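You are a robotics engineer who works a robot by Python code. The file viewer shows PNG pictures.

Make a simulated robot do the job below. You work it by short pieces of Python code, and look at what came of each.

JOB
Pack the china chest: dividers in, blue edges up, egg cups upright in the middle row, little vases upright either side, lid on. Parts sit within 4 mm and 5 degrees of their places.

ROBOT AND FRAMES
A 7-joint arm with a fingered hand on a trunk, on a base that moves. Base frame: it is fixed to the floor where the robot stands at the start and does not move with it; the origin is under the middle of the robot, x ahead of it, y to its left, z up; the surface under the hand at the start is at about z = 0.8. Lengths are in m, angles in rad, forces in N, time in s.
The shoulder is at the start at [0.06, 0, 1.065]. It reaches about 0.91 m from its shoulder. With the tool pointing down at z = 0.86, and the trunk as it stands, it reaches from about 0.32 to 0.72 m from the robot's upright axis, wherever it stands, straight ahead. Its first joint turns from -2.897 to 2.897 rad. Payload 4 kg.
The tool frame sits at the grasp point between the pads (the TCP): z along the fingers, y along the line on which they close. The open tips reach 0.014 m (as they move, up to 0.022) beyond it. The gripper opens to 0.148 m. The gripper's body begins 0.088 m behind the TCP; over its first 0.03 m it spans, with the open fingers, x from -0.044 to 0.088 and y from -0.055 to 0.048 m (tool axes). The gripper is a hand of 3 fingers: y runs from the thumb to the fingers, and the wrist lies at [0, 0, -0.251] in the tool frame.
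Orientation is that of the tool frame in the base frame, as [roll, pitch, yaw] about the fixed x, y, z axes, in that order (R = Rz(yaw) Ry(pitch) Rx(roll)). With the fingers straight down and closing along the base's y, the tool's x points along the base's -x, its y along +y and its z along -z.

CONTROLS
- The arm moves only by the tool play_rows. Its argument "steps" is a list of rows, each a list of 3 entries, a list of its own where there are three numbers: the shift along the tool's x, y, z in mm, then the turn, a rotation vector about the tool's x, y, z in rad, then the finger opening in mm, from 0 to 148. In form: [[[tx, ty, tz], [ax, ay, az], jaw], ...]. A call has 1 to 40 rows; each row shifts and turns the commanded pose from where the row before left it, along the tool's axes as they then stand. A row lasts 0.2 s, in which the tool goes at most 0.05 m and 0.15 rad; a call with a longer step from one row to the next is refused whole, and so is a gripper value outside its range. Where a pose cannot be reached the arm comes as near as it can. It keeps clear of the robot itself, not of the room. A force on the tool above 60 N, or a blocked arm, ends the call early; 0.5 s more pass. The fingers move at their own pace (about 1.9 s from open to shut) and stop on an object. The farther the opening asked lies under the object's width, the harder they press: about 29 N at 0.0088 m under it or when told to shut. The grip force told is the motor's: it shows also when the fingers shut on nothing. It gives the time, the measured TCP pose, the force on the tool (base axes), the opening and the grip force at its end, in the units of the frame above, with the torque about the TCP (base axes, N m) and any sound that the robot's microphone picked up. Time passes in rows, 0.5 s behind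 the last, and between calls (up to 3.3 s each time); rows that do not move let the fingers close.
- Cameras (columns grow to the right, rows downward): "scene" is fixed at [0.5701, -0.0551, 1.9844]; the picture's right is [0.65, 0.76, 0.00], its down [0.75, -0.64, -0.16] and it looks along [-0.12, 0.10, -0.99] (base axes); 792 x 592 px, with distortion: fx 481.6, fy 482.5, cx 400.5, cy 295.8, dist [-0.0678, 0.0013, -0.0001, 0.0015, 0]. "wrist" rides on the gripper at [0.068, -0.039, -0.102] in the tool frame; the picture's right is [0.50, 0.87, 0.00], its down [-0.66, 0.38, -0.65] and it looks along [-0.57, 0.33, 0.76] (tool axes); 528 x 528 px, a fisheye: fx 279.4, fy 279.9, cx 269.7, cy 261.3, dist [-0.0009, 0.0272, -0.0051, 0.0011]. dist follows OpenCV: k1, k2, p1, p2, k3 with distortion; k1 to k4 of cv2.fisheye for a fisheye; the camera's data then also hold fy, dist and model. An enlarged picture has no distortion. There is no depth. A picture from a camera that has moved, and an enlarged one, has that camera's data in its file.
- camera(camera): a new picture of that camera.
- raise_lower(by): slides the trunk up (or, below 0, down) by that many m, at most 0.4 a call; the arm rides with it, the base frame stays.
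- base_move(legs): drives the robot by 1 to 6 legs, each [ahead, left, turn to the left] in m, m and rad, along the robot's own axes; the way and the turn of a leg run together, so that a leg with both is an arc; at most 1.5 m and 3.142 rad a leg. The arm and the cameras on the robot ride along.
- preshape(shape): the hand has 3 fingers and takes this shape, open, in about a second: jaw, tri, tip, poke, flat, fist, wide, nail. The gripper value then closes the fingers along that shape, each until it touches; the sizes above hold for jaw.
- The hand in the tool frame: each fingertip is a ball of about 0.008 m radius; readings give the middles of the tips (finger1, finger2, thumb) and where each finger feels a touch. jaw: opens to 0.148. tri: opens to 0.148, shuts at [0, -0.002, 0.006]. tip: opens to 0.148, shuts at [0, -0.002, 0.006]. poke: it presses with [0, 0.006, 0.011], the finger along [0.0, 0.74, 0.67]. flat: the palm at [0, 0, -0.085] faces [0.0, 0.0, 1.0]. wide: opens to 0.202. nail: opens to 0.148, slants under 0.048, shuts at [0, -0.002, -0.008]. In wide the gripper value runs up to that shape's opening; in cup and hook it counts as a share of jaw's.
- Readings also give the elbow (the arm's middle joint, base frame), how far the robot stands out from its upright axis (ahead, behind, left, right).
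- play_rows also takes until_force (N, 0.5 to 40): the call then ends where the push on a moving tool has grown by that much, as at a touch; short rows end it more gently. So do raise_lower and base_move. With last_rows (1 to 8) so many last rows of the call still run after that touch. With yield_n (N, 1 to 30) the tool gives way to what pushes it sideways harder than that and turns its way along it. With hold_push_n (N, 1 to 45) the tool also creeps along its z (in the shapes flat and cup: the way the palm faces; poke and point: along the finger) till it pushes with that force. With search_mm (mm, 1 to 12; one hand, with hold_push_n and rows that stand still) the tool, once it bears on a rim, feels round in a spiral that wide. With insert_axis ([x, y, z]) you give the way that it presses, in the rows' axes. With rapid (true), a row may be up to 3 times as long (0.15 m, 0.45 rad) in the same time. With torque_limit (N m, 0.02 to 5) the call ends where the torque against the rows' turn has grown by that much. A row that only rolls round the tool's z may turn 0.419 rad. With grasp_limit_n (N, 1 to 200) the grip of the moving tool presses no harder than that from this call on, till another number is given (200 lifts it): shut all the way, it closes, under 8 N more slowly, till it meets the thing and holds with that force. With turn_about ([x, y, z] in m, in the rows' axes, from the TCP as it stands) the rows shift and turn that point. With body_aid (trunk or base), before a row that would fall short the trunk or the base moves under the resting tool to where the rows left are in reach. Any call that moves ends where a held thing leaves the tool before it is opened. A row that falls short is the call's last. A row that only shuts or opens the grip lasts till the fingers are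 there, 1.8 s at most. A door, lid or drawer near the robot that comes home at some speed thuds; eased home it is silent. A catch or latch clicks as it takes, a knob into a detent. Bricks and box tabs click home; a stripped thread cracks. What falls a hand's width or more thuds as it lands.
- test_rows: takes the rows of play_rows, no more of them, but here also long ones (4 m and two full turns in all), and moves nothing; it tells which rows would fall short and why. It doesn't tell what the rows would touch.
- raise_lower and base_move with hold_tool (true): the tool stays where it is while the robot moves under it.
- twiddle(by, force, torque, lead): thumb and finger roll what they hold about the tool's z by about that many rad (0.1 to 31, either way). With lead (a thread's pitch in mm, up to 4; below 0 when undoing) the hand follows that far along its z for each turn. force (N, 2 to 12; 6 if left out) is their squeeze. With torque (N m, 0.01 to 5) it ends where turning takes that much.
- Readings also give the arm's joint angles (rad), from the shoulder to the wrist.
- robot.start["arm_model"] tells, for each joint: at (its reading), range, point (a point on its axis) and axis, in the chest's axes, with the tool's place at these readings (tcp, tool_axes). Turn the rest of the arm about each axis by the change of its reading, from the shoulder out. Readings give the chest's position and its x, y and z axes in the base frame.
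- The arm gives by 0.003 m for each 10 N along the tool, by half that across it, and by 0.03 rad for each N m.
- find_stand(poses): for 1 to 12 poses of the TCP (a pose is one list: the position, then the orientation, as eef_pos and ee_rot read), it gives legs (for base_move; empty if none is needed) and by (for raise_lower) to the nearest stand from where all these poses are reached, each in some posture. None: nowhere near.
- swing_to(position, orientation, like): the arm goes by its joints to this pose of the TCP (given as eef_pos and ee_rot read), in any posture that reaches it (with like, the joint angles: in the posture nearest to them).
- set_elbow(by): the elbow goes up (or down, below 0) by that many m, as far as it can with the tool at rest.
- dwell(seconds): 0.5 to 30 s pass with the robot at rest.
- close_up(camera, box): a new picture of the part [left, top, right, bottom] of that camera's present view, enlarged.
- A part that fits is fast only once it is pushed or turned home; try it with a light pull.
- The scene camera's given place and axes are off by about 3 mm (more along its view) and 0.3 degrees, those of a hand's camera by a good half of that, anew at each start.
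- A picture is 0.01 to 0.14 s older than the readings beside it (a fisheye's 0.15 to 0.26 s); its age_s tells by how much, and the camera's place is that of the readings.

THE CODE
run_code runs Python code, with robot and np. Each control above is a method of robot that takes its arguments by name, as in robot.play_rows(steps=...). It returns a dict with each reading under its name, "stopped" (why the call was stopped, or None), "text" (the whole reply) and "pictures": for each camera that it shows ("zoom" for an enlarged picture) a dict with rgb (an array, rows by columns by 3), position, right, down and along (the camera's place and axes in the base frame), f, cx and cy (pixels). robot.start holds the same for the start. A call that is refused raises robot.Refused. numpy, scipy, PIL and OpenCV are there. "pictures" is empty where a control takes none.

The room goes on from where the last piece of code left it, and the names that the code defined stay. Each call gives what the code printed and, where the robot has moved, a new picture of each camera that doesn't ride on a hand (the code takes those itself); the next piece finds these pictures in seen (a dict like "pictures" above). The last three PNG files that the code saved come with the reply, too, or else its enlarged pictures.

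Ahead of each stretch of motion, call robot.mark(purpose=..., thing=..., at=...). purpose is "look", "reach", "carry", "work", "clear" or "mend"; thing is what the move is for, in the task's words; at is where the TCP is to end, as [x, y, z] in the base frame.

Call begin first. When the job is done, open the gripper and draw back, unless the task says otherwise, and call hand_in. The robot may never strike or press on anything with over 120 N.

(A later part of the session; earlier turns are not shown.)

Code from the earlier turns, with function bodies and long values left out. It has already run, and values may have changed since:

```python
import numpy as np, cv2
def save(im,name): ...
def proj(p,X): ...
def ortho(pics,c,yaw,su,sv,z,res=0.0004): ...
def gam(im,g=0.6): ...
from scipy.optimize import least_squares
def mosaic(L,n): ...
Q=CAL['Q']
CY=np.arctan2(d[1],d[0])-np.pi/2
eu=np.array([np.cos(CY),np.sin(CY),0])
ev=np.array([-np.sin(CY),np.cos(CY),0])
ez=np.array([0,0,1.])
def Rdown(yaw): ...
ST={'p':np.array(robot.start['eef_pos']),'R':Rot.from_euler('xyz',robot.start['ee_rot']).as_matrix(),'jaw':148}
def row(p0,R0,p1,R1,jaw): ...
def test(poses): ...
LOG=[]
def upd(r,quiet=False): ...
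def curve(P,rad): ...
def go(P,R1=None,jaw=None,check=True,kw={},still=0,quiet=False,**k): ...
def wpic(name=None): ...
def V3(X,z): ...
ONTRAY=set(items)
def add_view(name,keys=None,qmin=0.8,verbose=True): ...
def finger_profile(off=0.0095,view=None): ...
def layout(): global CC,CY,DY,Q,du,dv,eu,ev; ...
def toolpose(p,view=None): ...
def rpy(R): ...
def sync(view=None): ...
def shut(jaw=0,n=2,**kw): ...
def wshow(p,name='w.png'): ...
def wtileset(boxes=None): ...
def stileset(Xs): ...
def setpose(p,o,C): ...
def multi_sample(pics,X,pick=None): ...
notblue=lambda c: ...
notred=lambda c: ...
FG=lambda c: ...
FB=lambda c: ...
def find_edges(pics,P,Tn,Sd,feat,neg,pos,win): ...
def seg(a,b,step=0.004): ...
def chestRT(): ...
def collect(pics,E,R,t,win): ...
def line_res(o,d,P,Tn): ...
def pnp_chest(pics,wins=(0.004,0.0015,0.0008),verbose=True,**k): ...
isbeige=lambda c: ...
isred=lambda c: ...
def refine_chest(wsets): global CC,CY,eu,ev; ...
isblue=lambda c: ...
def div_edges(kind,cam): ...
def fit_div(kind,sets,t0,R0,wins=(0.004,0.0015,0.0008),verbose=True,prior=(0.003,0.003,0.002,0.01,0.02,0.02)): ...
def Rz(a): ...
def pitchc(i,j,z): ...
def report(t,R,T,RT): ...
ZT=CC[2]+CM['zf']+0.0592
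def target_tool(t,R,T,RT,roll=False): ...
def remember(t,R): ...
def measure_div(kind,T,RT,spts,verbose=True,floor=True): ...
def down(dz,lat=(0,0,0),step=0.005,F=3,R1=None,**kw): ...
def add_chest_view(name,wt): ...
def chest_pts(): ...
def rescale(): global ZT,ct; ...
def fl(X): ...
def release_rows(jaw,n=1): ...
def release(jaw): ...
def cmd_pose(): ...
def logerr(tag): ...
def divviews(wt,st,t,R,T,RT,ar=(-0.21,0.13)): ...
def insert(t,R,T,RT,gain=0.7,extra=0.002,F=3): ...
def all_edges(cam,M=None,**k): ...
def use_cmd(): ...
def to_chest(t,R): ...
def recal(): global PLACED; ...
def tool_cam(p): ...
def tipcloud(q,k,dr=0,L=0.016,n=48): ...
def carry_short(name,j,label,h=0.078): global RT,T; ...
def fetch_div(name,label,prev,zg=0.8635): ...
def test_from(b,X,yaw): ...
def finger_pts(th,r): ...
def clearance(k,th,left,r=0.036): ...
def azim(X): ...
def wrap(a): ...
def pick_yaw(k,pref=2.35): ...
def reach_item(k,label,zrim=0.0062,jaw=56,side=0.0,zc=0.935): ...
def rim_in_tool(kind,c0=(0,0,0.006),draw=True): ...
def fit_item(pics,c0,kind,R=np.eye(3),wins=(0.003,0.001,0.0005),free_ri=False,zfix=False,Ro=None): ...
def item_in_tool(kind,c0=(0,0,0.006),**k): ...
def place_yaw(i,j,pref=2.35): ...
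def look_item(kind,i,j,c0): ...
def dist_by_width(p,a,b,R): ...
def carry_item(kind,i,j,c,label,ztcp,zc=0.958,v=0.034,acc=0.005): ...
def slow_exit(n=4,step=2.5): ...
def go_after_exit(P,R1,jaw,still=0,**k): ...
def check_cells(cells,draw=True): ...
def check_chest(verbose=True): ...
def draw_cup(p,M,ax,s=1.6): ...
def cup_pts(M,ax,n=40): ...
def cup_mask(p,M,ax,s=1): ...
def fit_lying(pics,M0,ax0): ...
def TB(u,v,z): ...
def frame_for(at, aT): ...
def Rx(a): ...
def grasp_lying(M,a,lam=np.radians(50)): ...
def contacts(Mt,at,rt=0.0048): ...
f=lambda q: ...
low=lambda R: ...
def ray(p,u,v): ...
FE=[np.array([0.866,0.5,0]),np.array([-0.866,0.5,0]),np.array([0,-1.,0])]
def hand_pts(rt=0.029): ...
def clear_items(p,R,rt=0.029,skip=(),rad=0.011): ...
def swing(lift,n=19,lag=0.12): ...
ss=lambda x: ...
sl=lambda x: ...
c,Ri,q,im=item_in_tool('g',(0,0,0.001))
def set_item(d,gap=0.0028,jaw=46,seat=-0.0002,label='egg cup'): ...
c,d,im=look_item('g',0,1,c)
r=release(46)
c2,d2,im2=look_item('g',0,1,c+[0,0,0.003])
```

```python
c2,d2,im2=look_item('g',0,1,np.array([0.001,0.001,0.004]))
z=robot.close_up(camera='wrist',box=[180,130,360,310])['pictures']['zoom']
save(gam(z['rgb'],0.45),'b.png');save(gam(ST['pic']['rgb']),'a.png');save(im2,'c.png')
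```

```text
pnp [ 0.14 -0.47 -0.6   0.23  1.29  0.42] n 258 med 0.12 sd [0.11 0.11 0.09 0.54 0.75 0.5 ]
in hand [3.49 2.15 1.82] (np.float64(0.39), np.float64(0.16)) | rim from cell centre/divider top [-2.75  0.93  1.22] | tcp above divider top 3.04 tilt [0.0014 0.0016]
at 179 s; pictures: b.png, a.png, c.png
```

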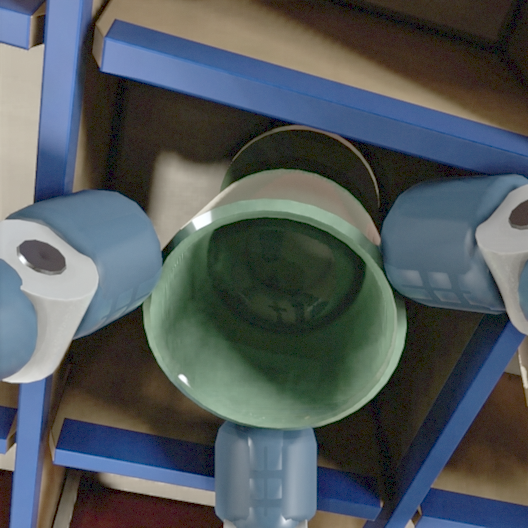

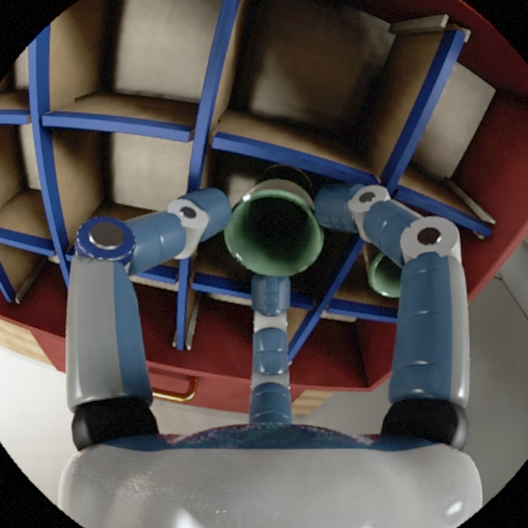

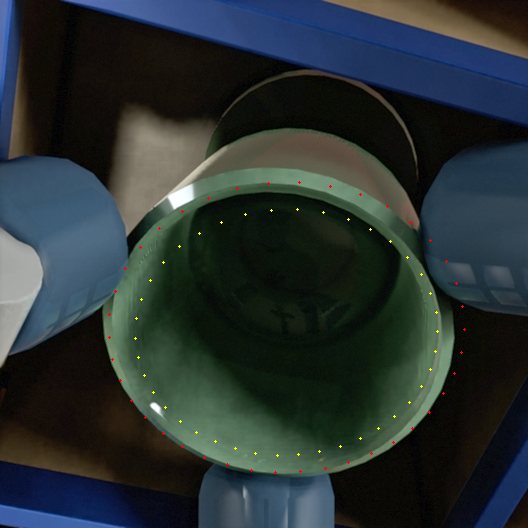

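```python
for r_ in LOG:
    if 118<r_['time_s']<131 or r_['time_s']>170:
        print(r_['time_s'],r_['eef_pos'],r_['contact_force'],r_['finger_gap'],r_['gripper_force'],r_['fingertips'],[l for l in r_['text'].split('\n') if 'touch' in l])
print(LOG[-1].keys())
z1=robot.close_up(camera='wrist',box=[200,150,340,290])['pictures']['zoom'];zt=tool_cam(z1)
save(cv2.resize(gam(z1['rgb'],0.45),None,fx=2,fy=2,interpolation=cv2.INTER_CUBIC),'b.png')
```

```text
118.4 [0.4552, -0.0526, 0.8671] [1.0, -0.6, 0.3] 0.0553 0.0 [[0.031, 0.0176, 0.0058], [-0.0306, 0.018, 0.0069], [-0.0004, -0.0361, 0.006]] []
119.8 [0.4534, -0.0494, 0.8658] [0.5, 0.2, -0.5] 0.0383 14.9 [[0.0227, 0.0142, 0.0051], [-0.0225, 0.0137, 0.0056], [-0.0002, -0.0264, 0.0064]] ['touch: [[0.0194, 0.0096, 0.0043], [-0.0192, 0.0101, 0.0046], [0.0001, -0.0213, 0.0054]]']
125.9 [0.4519, 0.5666, 0.8852] [0.6, 0.4, -1.0] 0.0383 15.2 [[0.0227, 0.0131, 0.0045], [-0.0234, 0.0126, 0.0051], [-0.0002, -0.0264, 0.0064]] ['touch: [[0.0192, 0.0083, 0.0038], [-0.02, 0.0095, 0.0046], [0.0001, -0.0213, 0.0046]]']
128.9 [0.4512, 0.5672, 0.8665] [0.0, -0.7, 1.3] 0.0382 14.5 [[0.0232, 0.0124, 0.0056], [-0.0236, 0.0122, 0.0049], [-0.0006, -0.028, 0.0064]] ['touch: [[0.0205, 0.01, 0.0037], [-0.0206, 0.0084, 0.0041], [-0.0002, -0.0221, 0.0052]]']
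130.2 [0.4501, 0.5684, 0.8663] [0.7, 2.7, 2.5] 0.0441 0.0 [[0.0241, 0.0136, 0.0046], [-0.0235, 0.0131, 0.0046], [0.0005, -0.0286, 0.0052]] ['touch: [[0.033, 0.016, 0.0016], [-0.0332, 0.0155, 0.0009], [-0.0002, -0.035, 0.0007]]']
170.9 [0.4337, 0.045, 0.8663] [-0.2, 0.1, -0.1] 0.0373 11.2 [[0.0246, 0.0144, 0.006], [-0.0248, 0.0133, 0.005], [0.0, -0.0246, 0.0054]] ['touch: [[0.0179, 0.0106, 0.0047], [-0.0193, 0.0131, 0.0044], [0.0014, -0.0196, 0.0046]]']
176.0 [0.4607, 0.4844, 0.8865] [-0.1, 0.2, -1.1] 0.0388 10.8 [[0.0246, 0.0144, 0.006], [-0.0248, 0.0133, 0.005], [0.0003, -0.0252, 0.0053]] ['touch: [[0.0199, 0.0104, 0.0056], [-0.0178, 0.0132, 0.0053], [0.0, -0.0192, 0.0039]]']
177.2 [0.4599, 0.4854, 0.8705] [-0.9, 0.7, -0.2] 0.0388 10.2 [[0.0246, 0.0144, 0.006], [-0.023, 0.0137, 0.0048], [0.0003, -0.0252, 0.0053]] ['touch: [[0.0194, 0.011, 0.0051], [-0.0197, 0.0128, 0.0052], [0.0015, -0.0192, 0.0045]]']
178.5 [0.4594, 0.4855, 0.8702] [-2.4, -1.8, 0.2] 0.0473 0.0 [[0.0266, 0.0159, 0.0046], [-0.0244, 0.0151, 0.0049], [0.0005, -0.0282, 0.0051]] ['touch: [-, [-0.0345, 0.0195, 0.0046], -]']
dict_keys(['stopped', 'text', 'time_s', 'eef_pos', 'ee_rot', 'contact_force', 'mean force', 'wrist_torque', 'finger_gap', 'gripper_force', 'shape', 'fingertips', 'touch', 'joint angles', 'elbow', "joints allow a turn about the tool's z of", 'trunk travel left (down, up)', 'robot x, y, heading', 'stands out', 'chest position', 'chest axes', 'pictures'])
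at 179 s; pictures: b.png
```

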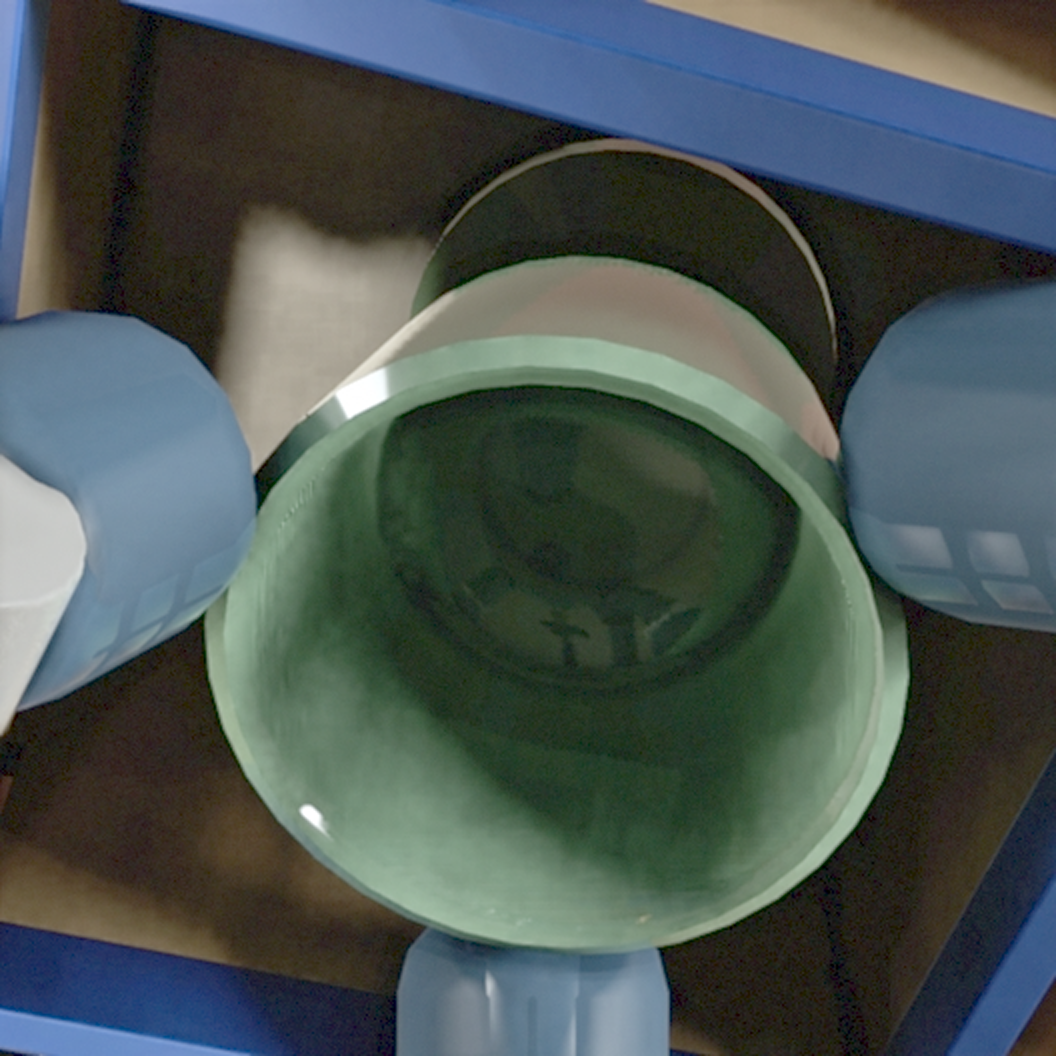

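```python
def fit_pts(zt,sets,M0,a0=np.array([0,0,-1.]),s=2):
    an=np.linspace(0,2*np.pi,721)
    def un(x):
        a=a0+[x[3],x[4],0];a=a/np.linalg.norm(a);return M0+x[:3]*1e-3,a
    def f(x):
        M,a=un(x);e1=np.cross(a,[0,1,0]);e1/=np.linalg.norm(e1);e2=np.cross(a,e1);res=[]
        for dd,R_,pts in sets:
            P=proj(zt,M-a*dd+R_*(np.outer(np.cos(an),e1)+np.outer(np.sin(an),e2)));cen=P.mean(0)
            for q in (np.array(pts)+0.5)/s-0.5:
                k=np.linalg.norm(P-q,axis=1).argmin();t=P[(k+1)%720]-P[k-1];nn=np.array([t[1],-t[0]])/np.linalg.norm(t);nn*=np.sign(nn@(P[k]-cen));res.append((q-P[k])@nn)
        return np.array(res)
    S_=least_squares(f,np.zeros(5),x_scale=[1,1,1,.02,.02],diff_step=None,jac='3-point');print('rms',np.sqrt((S_.fun**2).mean()));return un(S_.x)
sets=[(0,0.0196,[(300,490),(380,425),(470,393),(550,385),(650,397),(740,445),(810,510),(865,590)]),(0.0,0.023,[(207,640),(225,750),(300,855),(400,920),(500,948),(600,953),(700,935),(800,870),(875,780),(905,690)]),(0.0565,0.0185,[(415,300),(440,235),(510,170),(620,138),(720,160),(800,230),(835,330)])]
Mt,at=fit_pts(zt,sets,np.array([0.001,0.001,0.003]));print(Mt*1e3,at,np.degrees(np.arccos(-at[2])))
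pw,Rw=ST['true'];Rc=chestRT()[0]
Mc=Rc.T@(pw+Rw@Mt-pitchc(0,1,ZT));ac=Rc.T@Rw@at;print('rim',Mc*1e3,'axis',ac,'foot',(Mc-ac*0.058)*1e3,'lowest',(Mc[2]-ac[2]*0.058-0.0185*np.hypot(*ac[:2]))*1e3+ZT*1e3)
for T in LOG[-1]['fingertips']:
    X=np.array(T)+[0.0012,0,0];d_=-(X-Mt)@at;print('tip d',d_*1e3,'rho',np.linalg.norm(X-Mt+at*d_)*1e3)
save(draw_cup(zt,Mt,at),'b.png')
```

```text
rms 2.7777726853704747
[4.20414982 0.12479816 1.412729  ] [ 0.02866775 -0.15127655 -0.98807569] 8.857002896346456
rim [-3.95906353 -0.84804802  1.62473212] axis [-0.0676953  -0.13707389  0.98824496] foot [ -0.03273621   7.10223774 -55.69347537] lowest 808.7900588772881
tip d 4.859243112307492 rho 28.145471956070008
tip d 6.496699853665321 rho 30.744073372260612
tip d -0.56978648418684 rho 28.667686826974645
at 179 s; pictures: b.png
```

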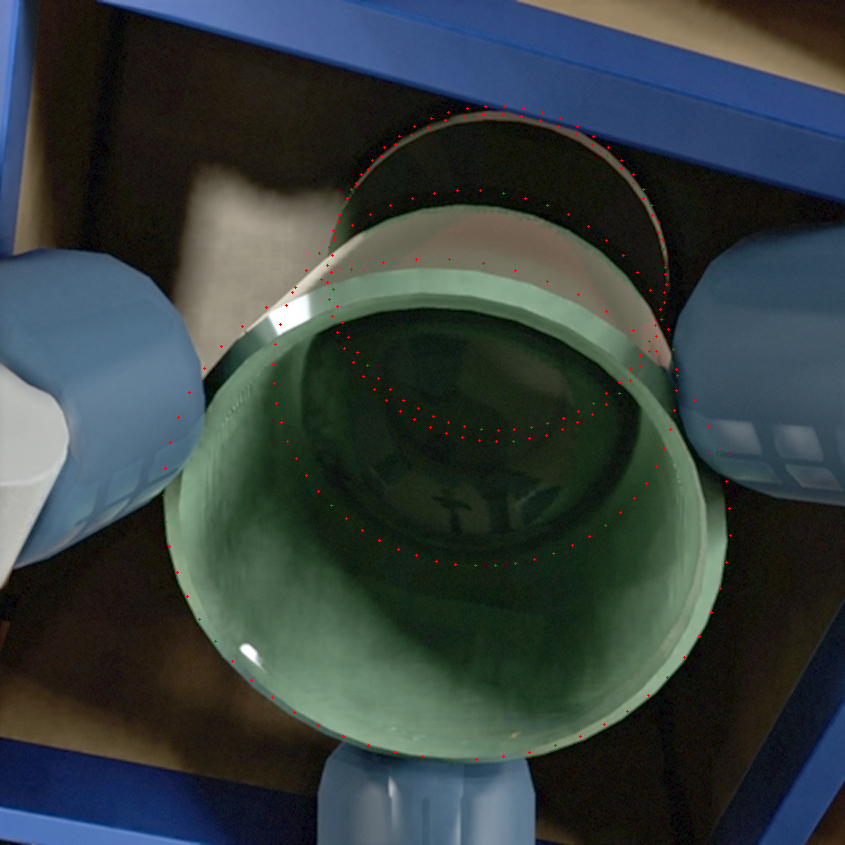

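```python
zl=tool_cam(robot.close_up(camera='wrist',box=[50,140,250,340])['pictures']['zoom'])
zr=tool_cam(robot.close_up(camera='wrist',box=[290,140,490,340])['pictures']['zoom'])
def side_img(z,e,off,res=0.00012):
    nrm=np.cross(e,[0,0,1.]);nrm*=np.sign(nrm@z['position'])
    rr=np.arange(0.010,0.090,res);zz=np.arange(-0.055,0.025,res)
    G=rr[None,:,None]*e+zz[:,None,None]*np.array([0,0,1.])+nrm*off
    uv=proj(z,G.reshape(-1,3)).reshape(len(zz),len(rr),2).astype(np.float32)
    im=cv2.remap(gam(z['rgb']),uv[...,0],uv[...,1],cv2.INTER_CUBIC).copy()
    for k in range(10,90,10):
        x=int((k/1e3-0.010)/res);cv2.line(im,(x,0),(x,im.shape[0]),(255,255,0),1);cv2.putText(im,str(k),(x+2,12),0,0.4,(255,255,0))
    for k in range(-50,25,10):
        y=int((k/1e3+0.055)/res);cv2.line(im,(0,y),(im.shape[1],y),(255,255,0),1);cv2.putText(im,str(k),(2,y-2),0,0.4,(255,255,0))
    return im
save(np.hstack([side_img(zl,FE[2],0.008),side_img(zr,FE[0],0.008)]),'a.png')
save(np.hstack([gam(zl['rgb']),gam(zr['rgb'])]),'b.png')
```

```text
at 179 s; pictures: a.png, b.png
```

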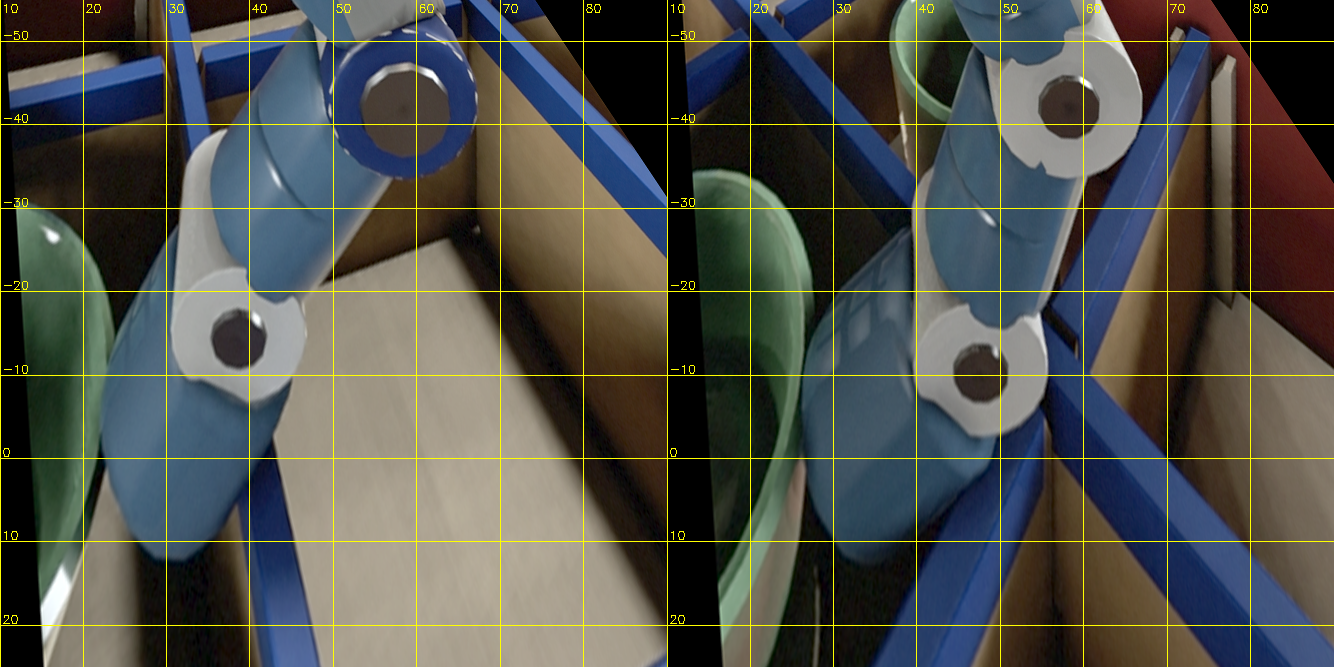

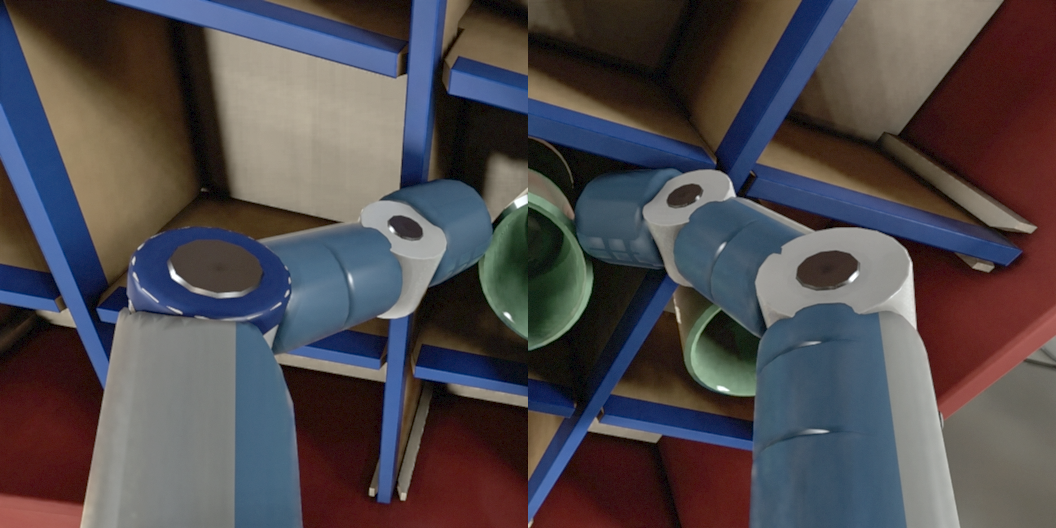

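```python
pw,Rw=ST['true'];hc=Rc.T@(pw+Rw@np.array([0.0014,0.001,0])-pitchc(0,1,ZT));print('hand centre',hc*1e3)
use_cmd();sh=eu*(0.0000-hc[0])+ev*(0.0062-hc[1]);print(sh*1e3)
robot.mark(purpose='mend',thing='egg cup',at=fl(ST['p']+sh))
r=go([ST['p']+sh],v=0.003,acc=0.002,v0=0.002,v1=0.002,still=2);print(r['fingertips'])
c2,d2,im2=look_item('g',0,1,np.array([0.001,0.001,0.003]));save(im2,'b.png');save(gam(ST['pic']['rgb']),'a.png')
```

```text
hand centre [-1.02596025 -0.71859125  3.04077723]
[0.28956683 6.98825088 0.        ]
t 180.0 p [0.458, 0.4922, 0.8718] rot [-3.139, 0.005, 2.989] F [-4.1, -2.6, 4.2] T [0.04, -0.12, -0.04] gap 0.0447 gf 0.1 stop None
    touch: [-, [-0.0352, 0.0191, 0.0049], -]
[[0.0257, 0.0155, 0.0054], [-0.0263, 0.014, 0.0046], [0.0005, -0.0282, 0.0051]]
pnp [-0.11 -0.08 -0.1   2.17 -0.59 -0.8 ] n 254 med 0.12 sd [0.11 0.11 0.09 0.57 0.75 0.51]
in hand [3.21 0.85 3.03] (np.float64(0.6), np.float64(0.24)) | rim from cell centre/divider top [-2.83  5.48  0.98] | tcp above divider top 4.02 tilt [0.0017 0.0044]
at 180 s; pictures: scene, b.png, a.png
```

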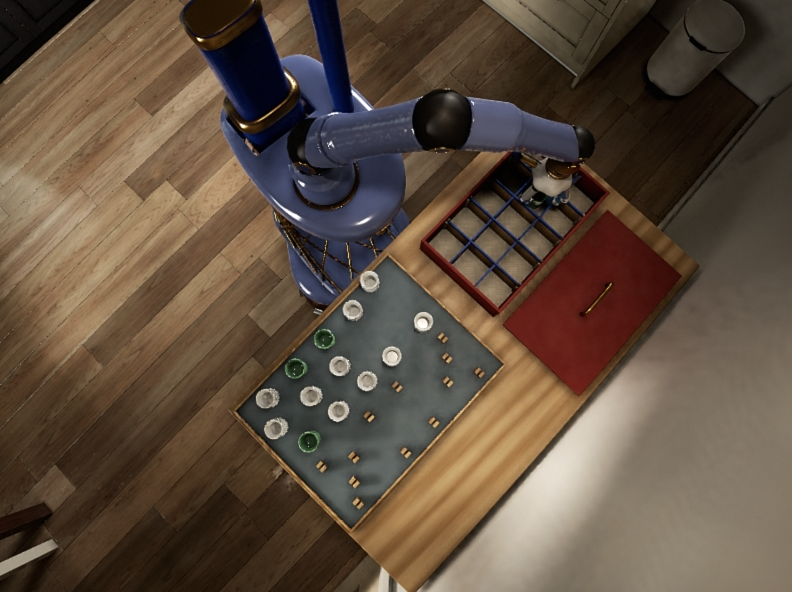

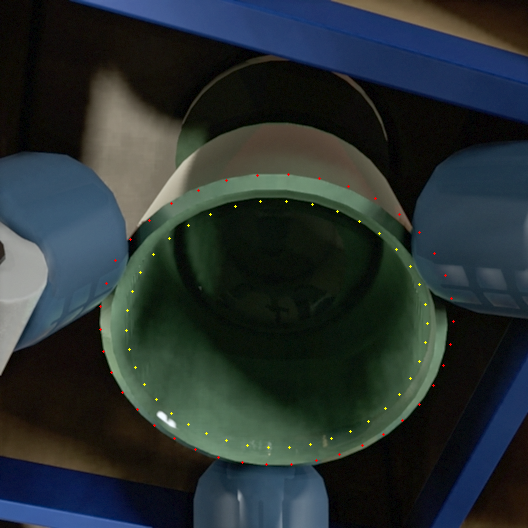

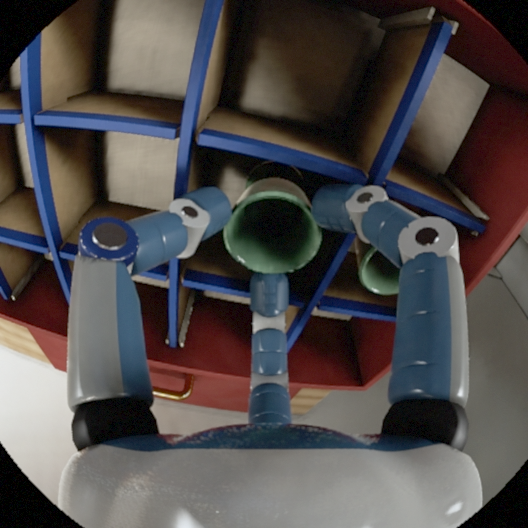

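```python
use_cmd();psi=np.radians(270)+CY-np.pi/2
P1=ST['p']+eu*0.0008+ev*0.0005
robot.mark(purpose='mend',thing='egg cup',at=fl(P1))
r=go([P1],psi,v=0.003,acc=0.002,v0=0.002,v1=0.002,wmax=0.07,still=2);print(r['fingertips'])
c2,d2,im2=look_item('g',0,1,np.array([0.001,0.001,0.003]));save(im2,'b.png');save(gam(ST['pic']['rgb']),'a.png')
```

```text
t 181.7 p [0.4588, 0.4911, 0.8698] rot [3.14, 0.001, -3.035] F [-3.5, -1.3, 3.2] T [0.09, -0.11, 0.04] gap 0.0448 gf 0.0 stop None
    touch: [-, [-0.039, 0.0212, 0.0044], -]
[[0.0257, 0.0153, 0.005], [-0.0274, 0.0191, 0.0062], [-0.0003, -0.0282, 0.0065]]
pnp [-0.38 -0.16  0.28 -0.85  0.5  -1.09] n 215 med 0.12 sd [0.15 0.12 0.1  0.72 0.9  0.61]
in hand [1.31 1.82 5.96] (np.float64(0.81), np.float64(0.8)) | rim from cell centre/divider top [-0.91  6.64 -2.72] | tcp above divider top 3.24 tilt [-0.0029  0.0008]
at 182 s; pictures: scene, b.png, a.png
```

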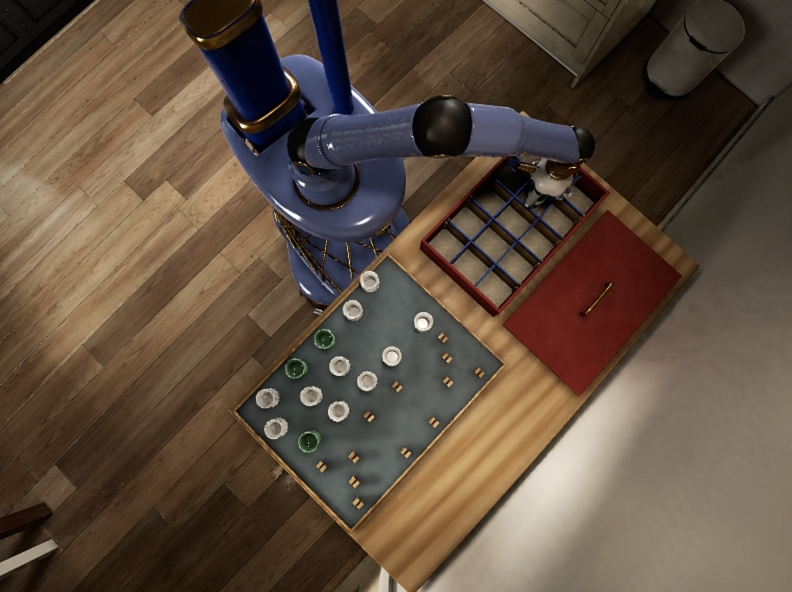

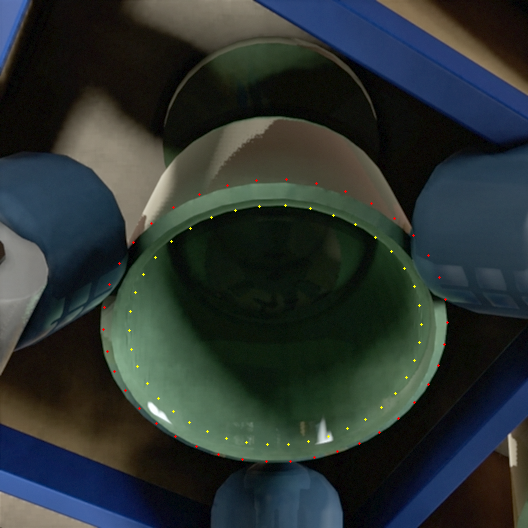

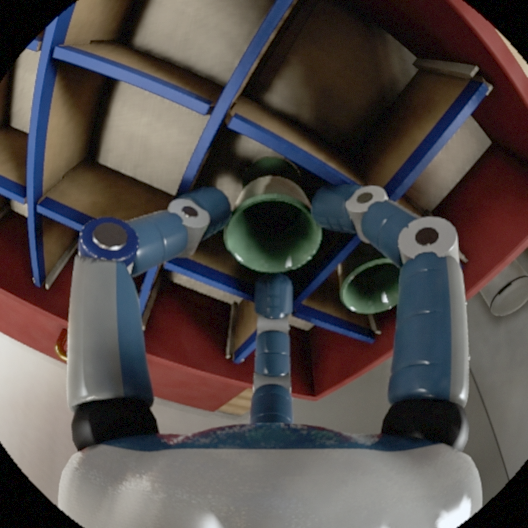

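```python
def cell_view(i,j,z=None,res=0.00015,half=0.056):
    z=ZT if z is None else z
    im=ortho(ST['wt'],pitchc(i,j,0)[:2],CY,2*half,2*half,z,res)
    return im
im=cell_view(0,1);print(im.shape)
im=gam(im).copy();H=im.shape[0];cc=H/2;k=0.038/0.00015
cv2.rectangle(im,(int(cc-k),int(cc-k)),(int(cc+k),int(cc+k)),(255,255,0),1);k=0.042/0.00015;cv2.rectangle(im,(int(cc-k),int(cc-k)),(int(cc+k),int(cc+k)),(255,255,0),1)
save(im,'a.png')
pw,Rw=ST['true'];print('tcp',Rc.T@(pw-pitchc(0,1,ZT))*1e3)
for T in LOG[-1]['fingertips']+[LOG[-1]['touch'][1]]: print((Rc.T@(pw+Rw@(np.array(T)+[0.0012,0,0])-pitchc(0,1,ZT))*1e3).round(1))
```

```text
(747, 747, 3)
tcp [0.39250671 4.80130258 3.24316331]
[-26.5  20.1  -1.7]
[26.6 23.9 -2.9]
[ -0.5 -23.4  -3.3]
[38.2 26.  -1.1]
at 182 s; pictures: a.png
```

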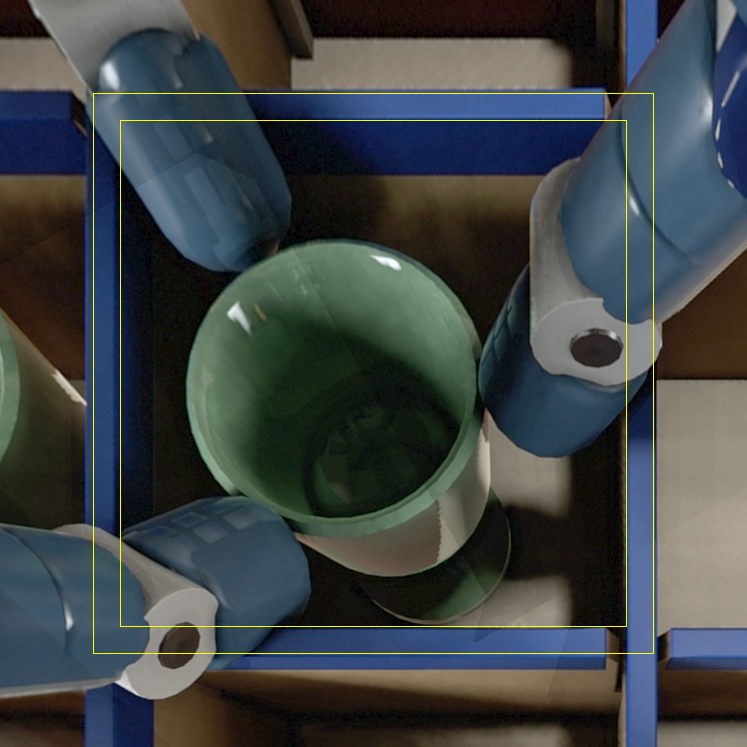

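```python
use_cmd();robot.mark(purpose='mend',thing='egg cup',at=fl(ST['p']-ez*0.003))
rows=[[[0,0,1.5],[0,0,0],43],[[0,0,1.5],[0,0,0],43],[[0,0,0],[0,0,0],0],[[0,0,0],[0,0,0],0]]
r=upd(robot.play_rows(steps=rows,grasp_limit_n=12));ST['jaw']=0;print(r['fingertips'])
c2,d2,im2=look_item('g',0,1,np.array([0.001,0.001,0.002]));save(im2,'b.png');save(gam(ST['pic']['rgb']),'a.png')
```

```text
t 183.0 p [0.4596, 0.4928, 0.869] rot [3.141, 0.0, -3.035] F [-0.1, 0.5, 2.7] T [0.08, -0.03, 0.0] gap 0.041 gf 12.0 stop None
    touch: [[0.0199, 0.0111, 0.0036], [-0.0191, 0.014, 0.0047], [0.0009, -0.0205, 0.0039]]
[[0.0235, 0.014, 0.0047], [-0.023, 0.0146, 0.0053], [0.0004, -0.0253, 0.0052]]
pnp [-1.54  0.37  1.4   0.76  0.46 -1.43] n 212 med 0.13 sd [0.14 0.13 0.1  0.73 0.9  0.64]
in hand [2.12 1.41 2.59] (np.float64(0.61), np.float64(0.8)) | rim from cell centre/divider top [-0.07  6.32 -1.9 ] | tcp above divider top 0.68 tilt [-0.0021  0.0001]
at 183 s; pictures: scene, b.png, a.png
```

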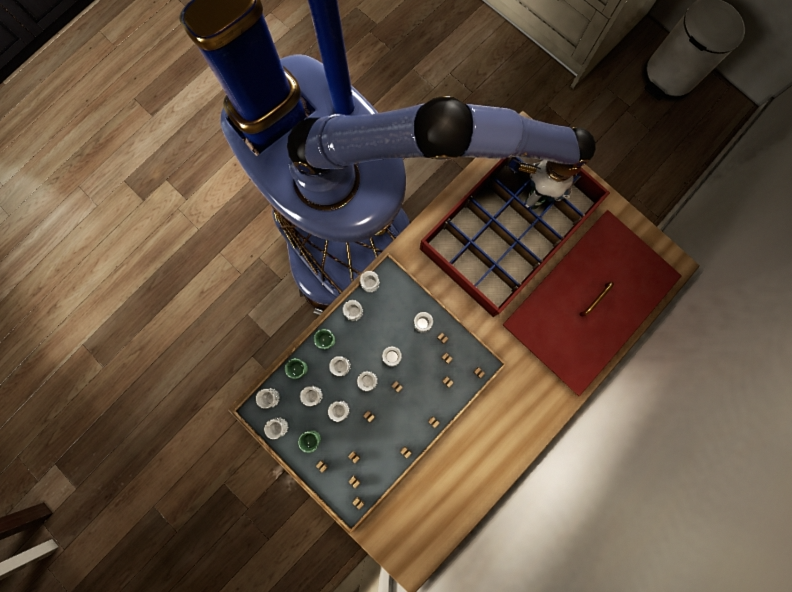

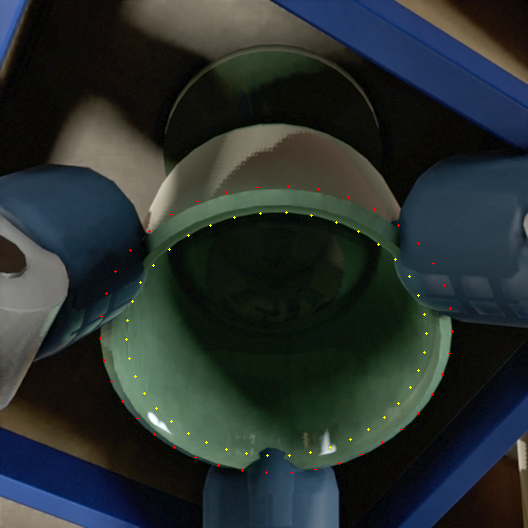

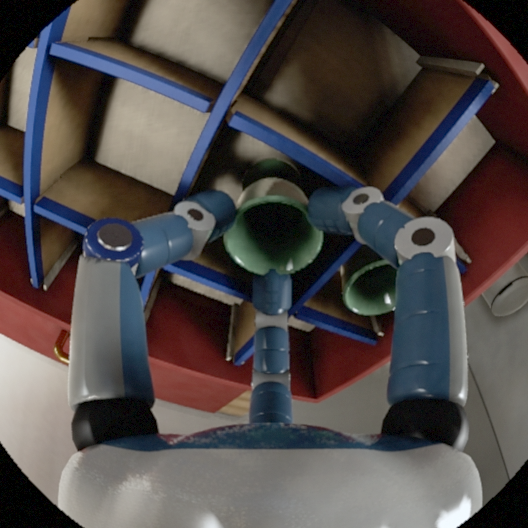

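```python
use_cmd();p0,R0=ST['p'].copy(),ST['R'].copy();sh=-eu*d2[0]-ev*(d2[1]-0.0003)
W=[p0+ez*0.0028,p0+ez*0.0032+sh*0.5,p0+ez*0.003+sh,p0+ez*0.0015+sh,p0+sh+ez*0.0002,p0+sh+ez*0.0002]
rows=[row(a,R0,b,R0,0) for a,b in zip([p0]+W[:-1],W)]
robot.mark(purpose='mend',thing='egg cup',at=fl(W[-1]))
r=upd(robot.play_rows(steps=rows));print(r['fingertips'])
c2,d2,im2=look_item('g',0,1,c2);save(im2,'b.png')
```

```text
t 184.3 p [0.461, 0.4866, 0.8679] rot [3.141, 0.001, -3.037] F [-0.8, 0.2, 2.7] T [0.04, -0.01, 0.0] gap 0.041 gf 12.2 stop None
    touch: [[0.0197, 0.0104, 0.0043], [-0.0207, 0.0142, 0.0038], [0.0011, -0.0211, 0.0048]]
[[0.0235, 0.014, 0.0047], [-0.023, 0.0146, 0.0053], [0.0004, -0.0253, 0.0052]]
pnp [-0.66  1.19 -0.27  0.81  2.18 -0.23] n 219 med 0.12 sd [0.14 0.12 0.1  0.7  0.93 0.6 ]
in hand [2.26 1.21 2.52] (np.float64(0.61), np.float64(0.73)) | rim from cell centre/divider top [ 0.11  0.9  -1.69] | tcp above divider top 0.82 tilt [-0.003  -0.0002]
at 184 s; pictures: scene, b.png
```

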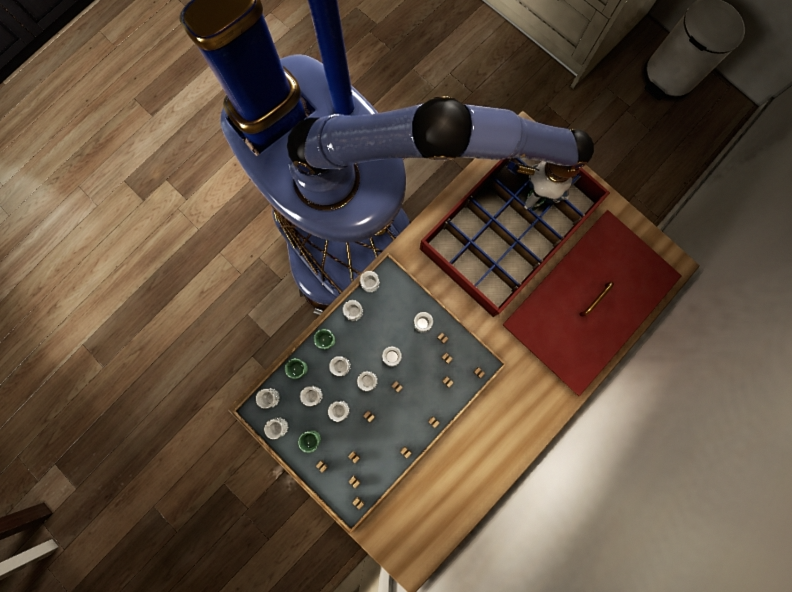

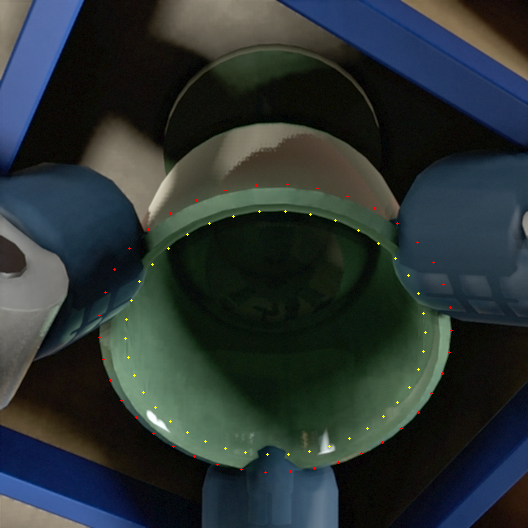

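```python
robot.mark(purpose='clear',thing='egg cup',at=fl(ST['p']))
rows=[[[0,0.5,0],[0,0,0],51],[[0,2.0,0],[0,0,0],51]]
r=upd(robot.play_rows(steps=rows));ST['jaw']=51;print(r['fingertips'])
c2,d2,im2=look_item('g',0,1,c2+[0,-0.002,0]);save(im2,'b.png')
```

```text
t 186.0 p [0.4591, 0.4893, 0.8683] rot [3.14, 0.001, -3.035] F [-1.6, 1.1, 4.9] T [0.03, -0.07, 0.01] gap 0.0513 gf 0.2 stop None
    touch: [[0.0403, 0.0197, 0.0019], [-0.0369, 0.019, 0.0019], [0.0004, -0.0402, 0.0026]]
[[0.0281, 0.0162, 0.0041], [-0.0253, 0.0156, 0.0036], [0.0002, -0.0299, 0.0041]]
pnp [ 1.48 -0.87  0.36 -2.31  2.18  2.07] n 204 med 0.15 sd [0.17 0.13 0.11 0.81 1.05 0.65]
in hand [2.61 0.24 2.66] (np.float64(0.67), np.float64(0.93)) | rim from cell centre/divider top [-0.03  1.67 -1.69] | tcp above divider top 0.97 tilt [-0.0016 -0.0021]
at 186 s; pictures: scene, b.png
```

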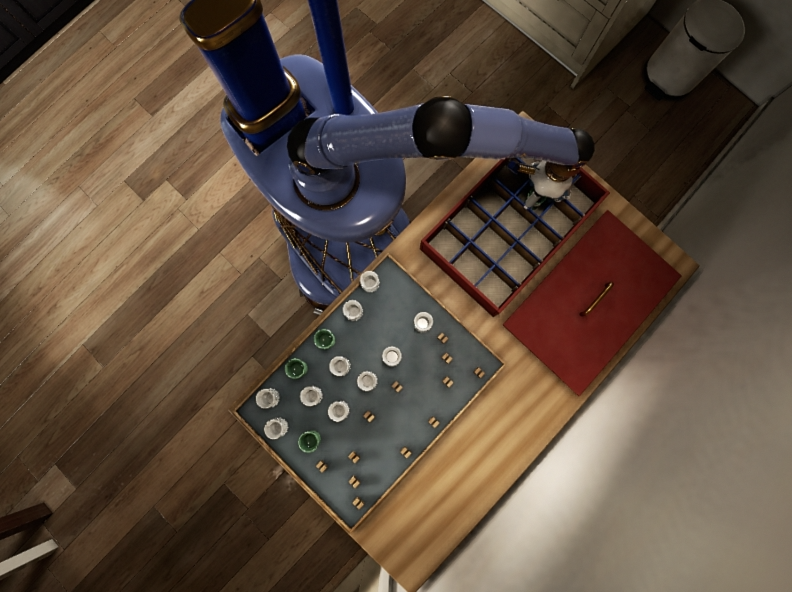

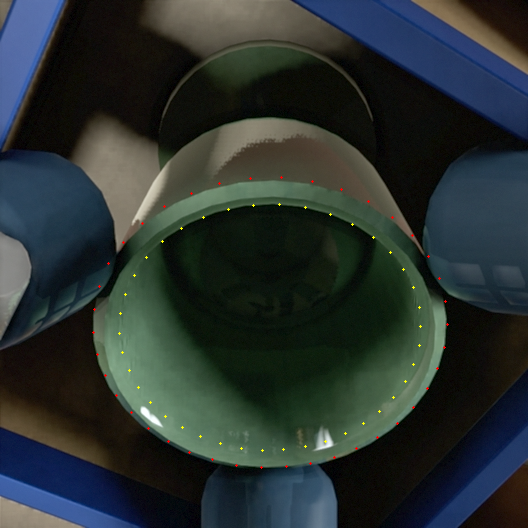

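```python
def next_item(k,label,zrim=0.003,jaw=56,zc=0.935,exit=True):
    use_cmd();psi,c,a=pick_yaw(k);print(k,'thumb',a,'clearance',round(c*1e3,1))
    g=V3(Q[k],Q[k][2]+zrim);robot.mark(purpose='reach',thing=label,at=fl(g))
    up0=ST['p']+ez*0.01
    L=np.linalg.norm((g-up0)[:2])+2*zc-g[2]-up0[2]
    r=go_after_exit([V3(up0,zc),V3(g,zc),g],psi,jaw,still=2,rad=[(0.04,0.07),(0.07,0.035)],v=0.044,acc=0.007,rw=(0.05/L,1-0.06/L),jw=(0.05/L,0.6))
    assert r['stopped'] is None
    return sync()
p=next_item('g3','egg cup')
c,Ri,q,im=item_in_tool('g',(0,0,0.0025));print(c*1e3,q);save(im,'b.png');save(gam(p['rgb']),'a.png')
check_cells([(0,2,'g'),(0,1,'g')])
```

```text
g3 thumb 180 clearance 17.7
t 191.8 p [0.394, -0.1334, 0.8683] rot [-3.138, 0.001, 1.674] F [0.4, -0.6, 0.9] T [0.02, -0.01, 0.01] gap 0.0544 gf 0.0 stop None
[2.09405776 0.13030038 3.37239915] (np.float64(0.86), np.float64(0.91))
(0, 2) g off mm [-0.16 -2.54] (np.float64(0.86), np.float64(1.0))
(0, 1) g off mm [0.52 1.7 ] (np.float64(1.0), np.float64(1.0))
at 192 s; pictures: scene, b.png, a.png, cells.png
```

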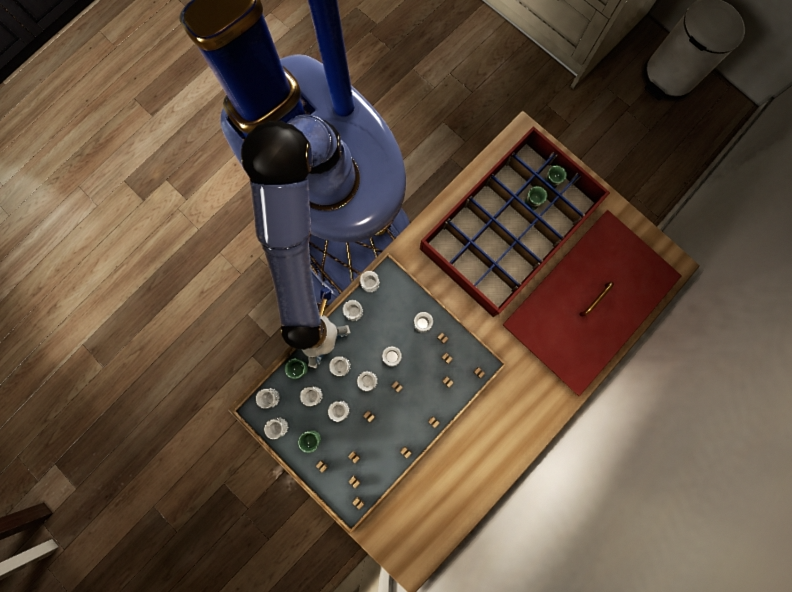

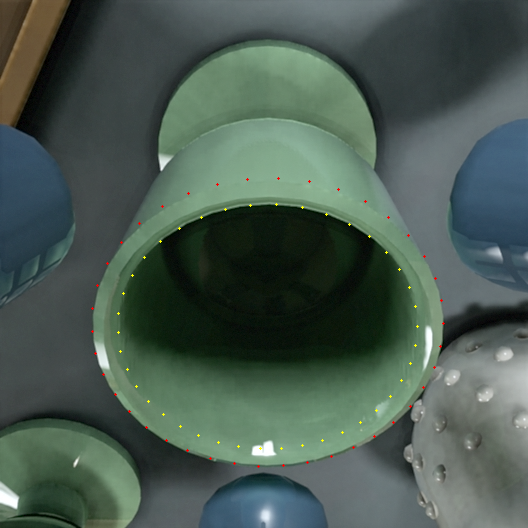

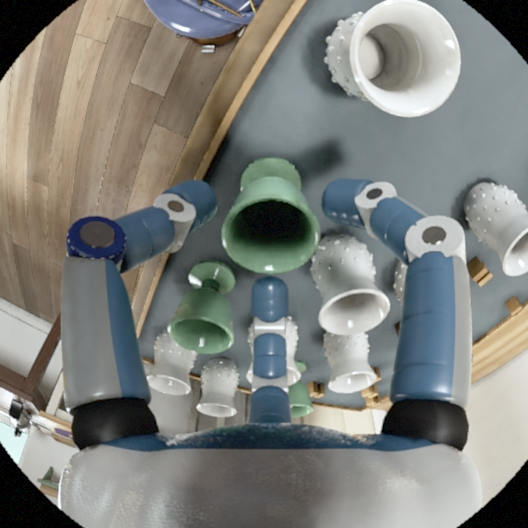

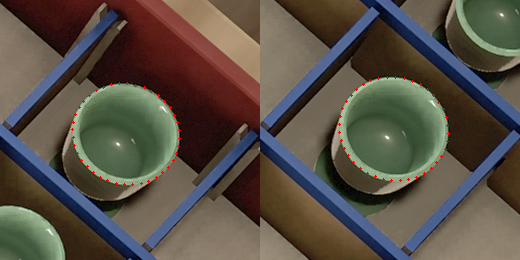

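```python
def unw(psi,X,pref=2.35): return azim(X)+pref+wrap(psi-azim(X)-pref)
def yaw_now(): return np.arctan2(ST['R'][1,0],ST['R'][0,0])
def place_opts(i,j):
    if i==0: return [0,90,180,270] if abs(j)<2 else ([90] if j<0 else [270])
    if abs(j)<2: return [180] if i>0 else [0]
    return [int(round(np.degrees(np.arctan2(j/2,i))))%360]
def place_yaw(i,j):
    y0=unw(yaw_now(),ST['p']);X=pitchc(i,j,0)
    a=min(place_opts(i,j),key=lambda a:abs(unw(np.radians(a)+CY-np.pi/2,X)-y0)+0.3*abs(unw(np.radians(a)+CY-np.pi/2,X)-azim(X)-2.35))
    return unw(np.radians(a)+CY-np.pi/2,X),a
def grip_item(kind,c,cz=0.002,F=15):
    dz=float(np.clip((c[2]-cz)*1e3,-3,3));rows=[]
    if abs(dz)>0.7: rows=[[[0,0,dz],[0,0,0],float(ST['jaw'])-4]]
    r=upd(robot.play_rows(steps=rows+[[[0,0,0],[0,0,0],0]]*2,grasp_limit_n=F));ST['jaw']=0
    c,Ri,q,im=item_in_tool(kind,(0.0015,0.001,cz));print('gripped',(c*1e3).round(2),q)
    assert r['text'].count('-]')==0 and r['finger_gap']>0.028,r['touch']
    return c,im
def carry_item(kind,i,j,c,label,ztcp,zc=0.958,v=0.036,acc=0.005):
    use_cmd();psi,a=place_yaw(i,j);R1=Rdown(psi);P1=V3(pitchc(i,j,0)-R1@np.array([c[0],c[1],0]),ztcp);dy=psi-unw(yaw_now(),ST['p']);print('thumb',a,'turn',round(dy,2))
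    robot.mark(purpose='carry',thing=label,at=fl(P1))
    L=np.linalg.norm((P1-ST['p'])[:2])+2*zc-P1[2]-ST['p'][2]
    r=go([V3(ST['p'],zc),V3(P1,zc),P1],R1,rad=[(0.025,0.05),(0.04,0.018)],v=v,acc=acc,rw=(0.06/L,1-0.05/L),still=2,turn=dy)
    assert r['stopped'] is None
c,im0=grip_item('g',c);assert c[2]<0.003
ONTRAY.discard('g3')
carry_item('g',0,0,c,'egg cup',0.886)
c,d,im=look_item('g',0,0,c);save(mosaic([im0,im],2),'b.png');save(gam(ST['pic']['rgb']),'a.png')
```

```text
t 193.3 p [0.3922, -0.1327, 0.8671] rot [-3.138, 0.001, 1.674] F [0.1, -0.8, 0.1] T [0.01, 0.03, 0.0] gap 0.0402 gf 13.3 stop None
    touch: [[0.0171, 0.011, 0.0048], [-0.0191, 0.0103, 0.004], [-0.0001, -0.0224, 0.0046]]
gripped [0.44 0.56 1.86] (np.float64(0.67), np.float64(0.84))
thumb 180 turn 0.0
t 198.8 p [0.4667, 0.4078, 0.8864] rot [-3.138, 0.001, 1.674] F [-0.1, -0.1, 0.4] T [0.0, 0.0, 0.01] gap 0.0389 gf 10.1 stop None
    touch: [[0.0173, 0.0117, 0.0042], [-0.0184, 0.0125, 0.0048], [-0.0023, -0.02, 0.0042]]
pnp [-0.61 -0.92  1.16  4.39 -0.03  0.13] n 245 med 0.13 sd [0.16 0.23 0.14 0.91 1.05 0.57]
in hand [-0.94  2.04 -1.66] (np.float64(0.42), np.float64(0.71)) | rim from cell centre/divider top [ 1.2  -2.13 21.12] | tcp above divider top 19.47 tilt [ 0.0031 -0.0037]
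at 199 s; pictures: scene, b.png, a.png
```

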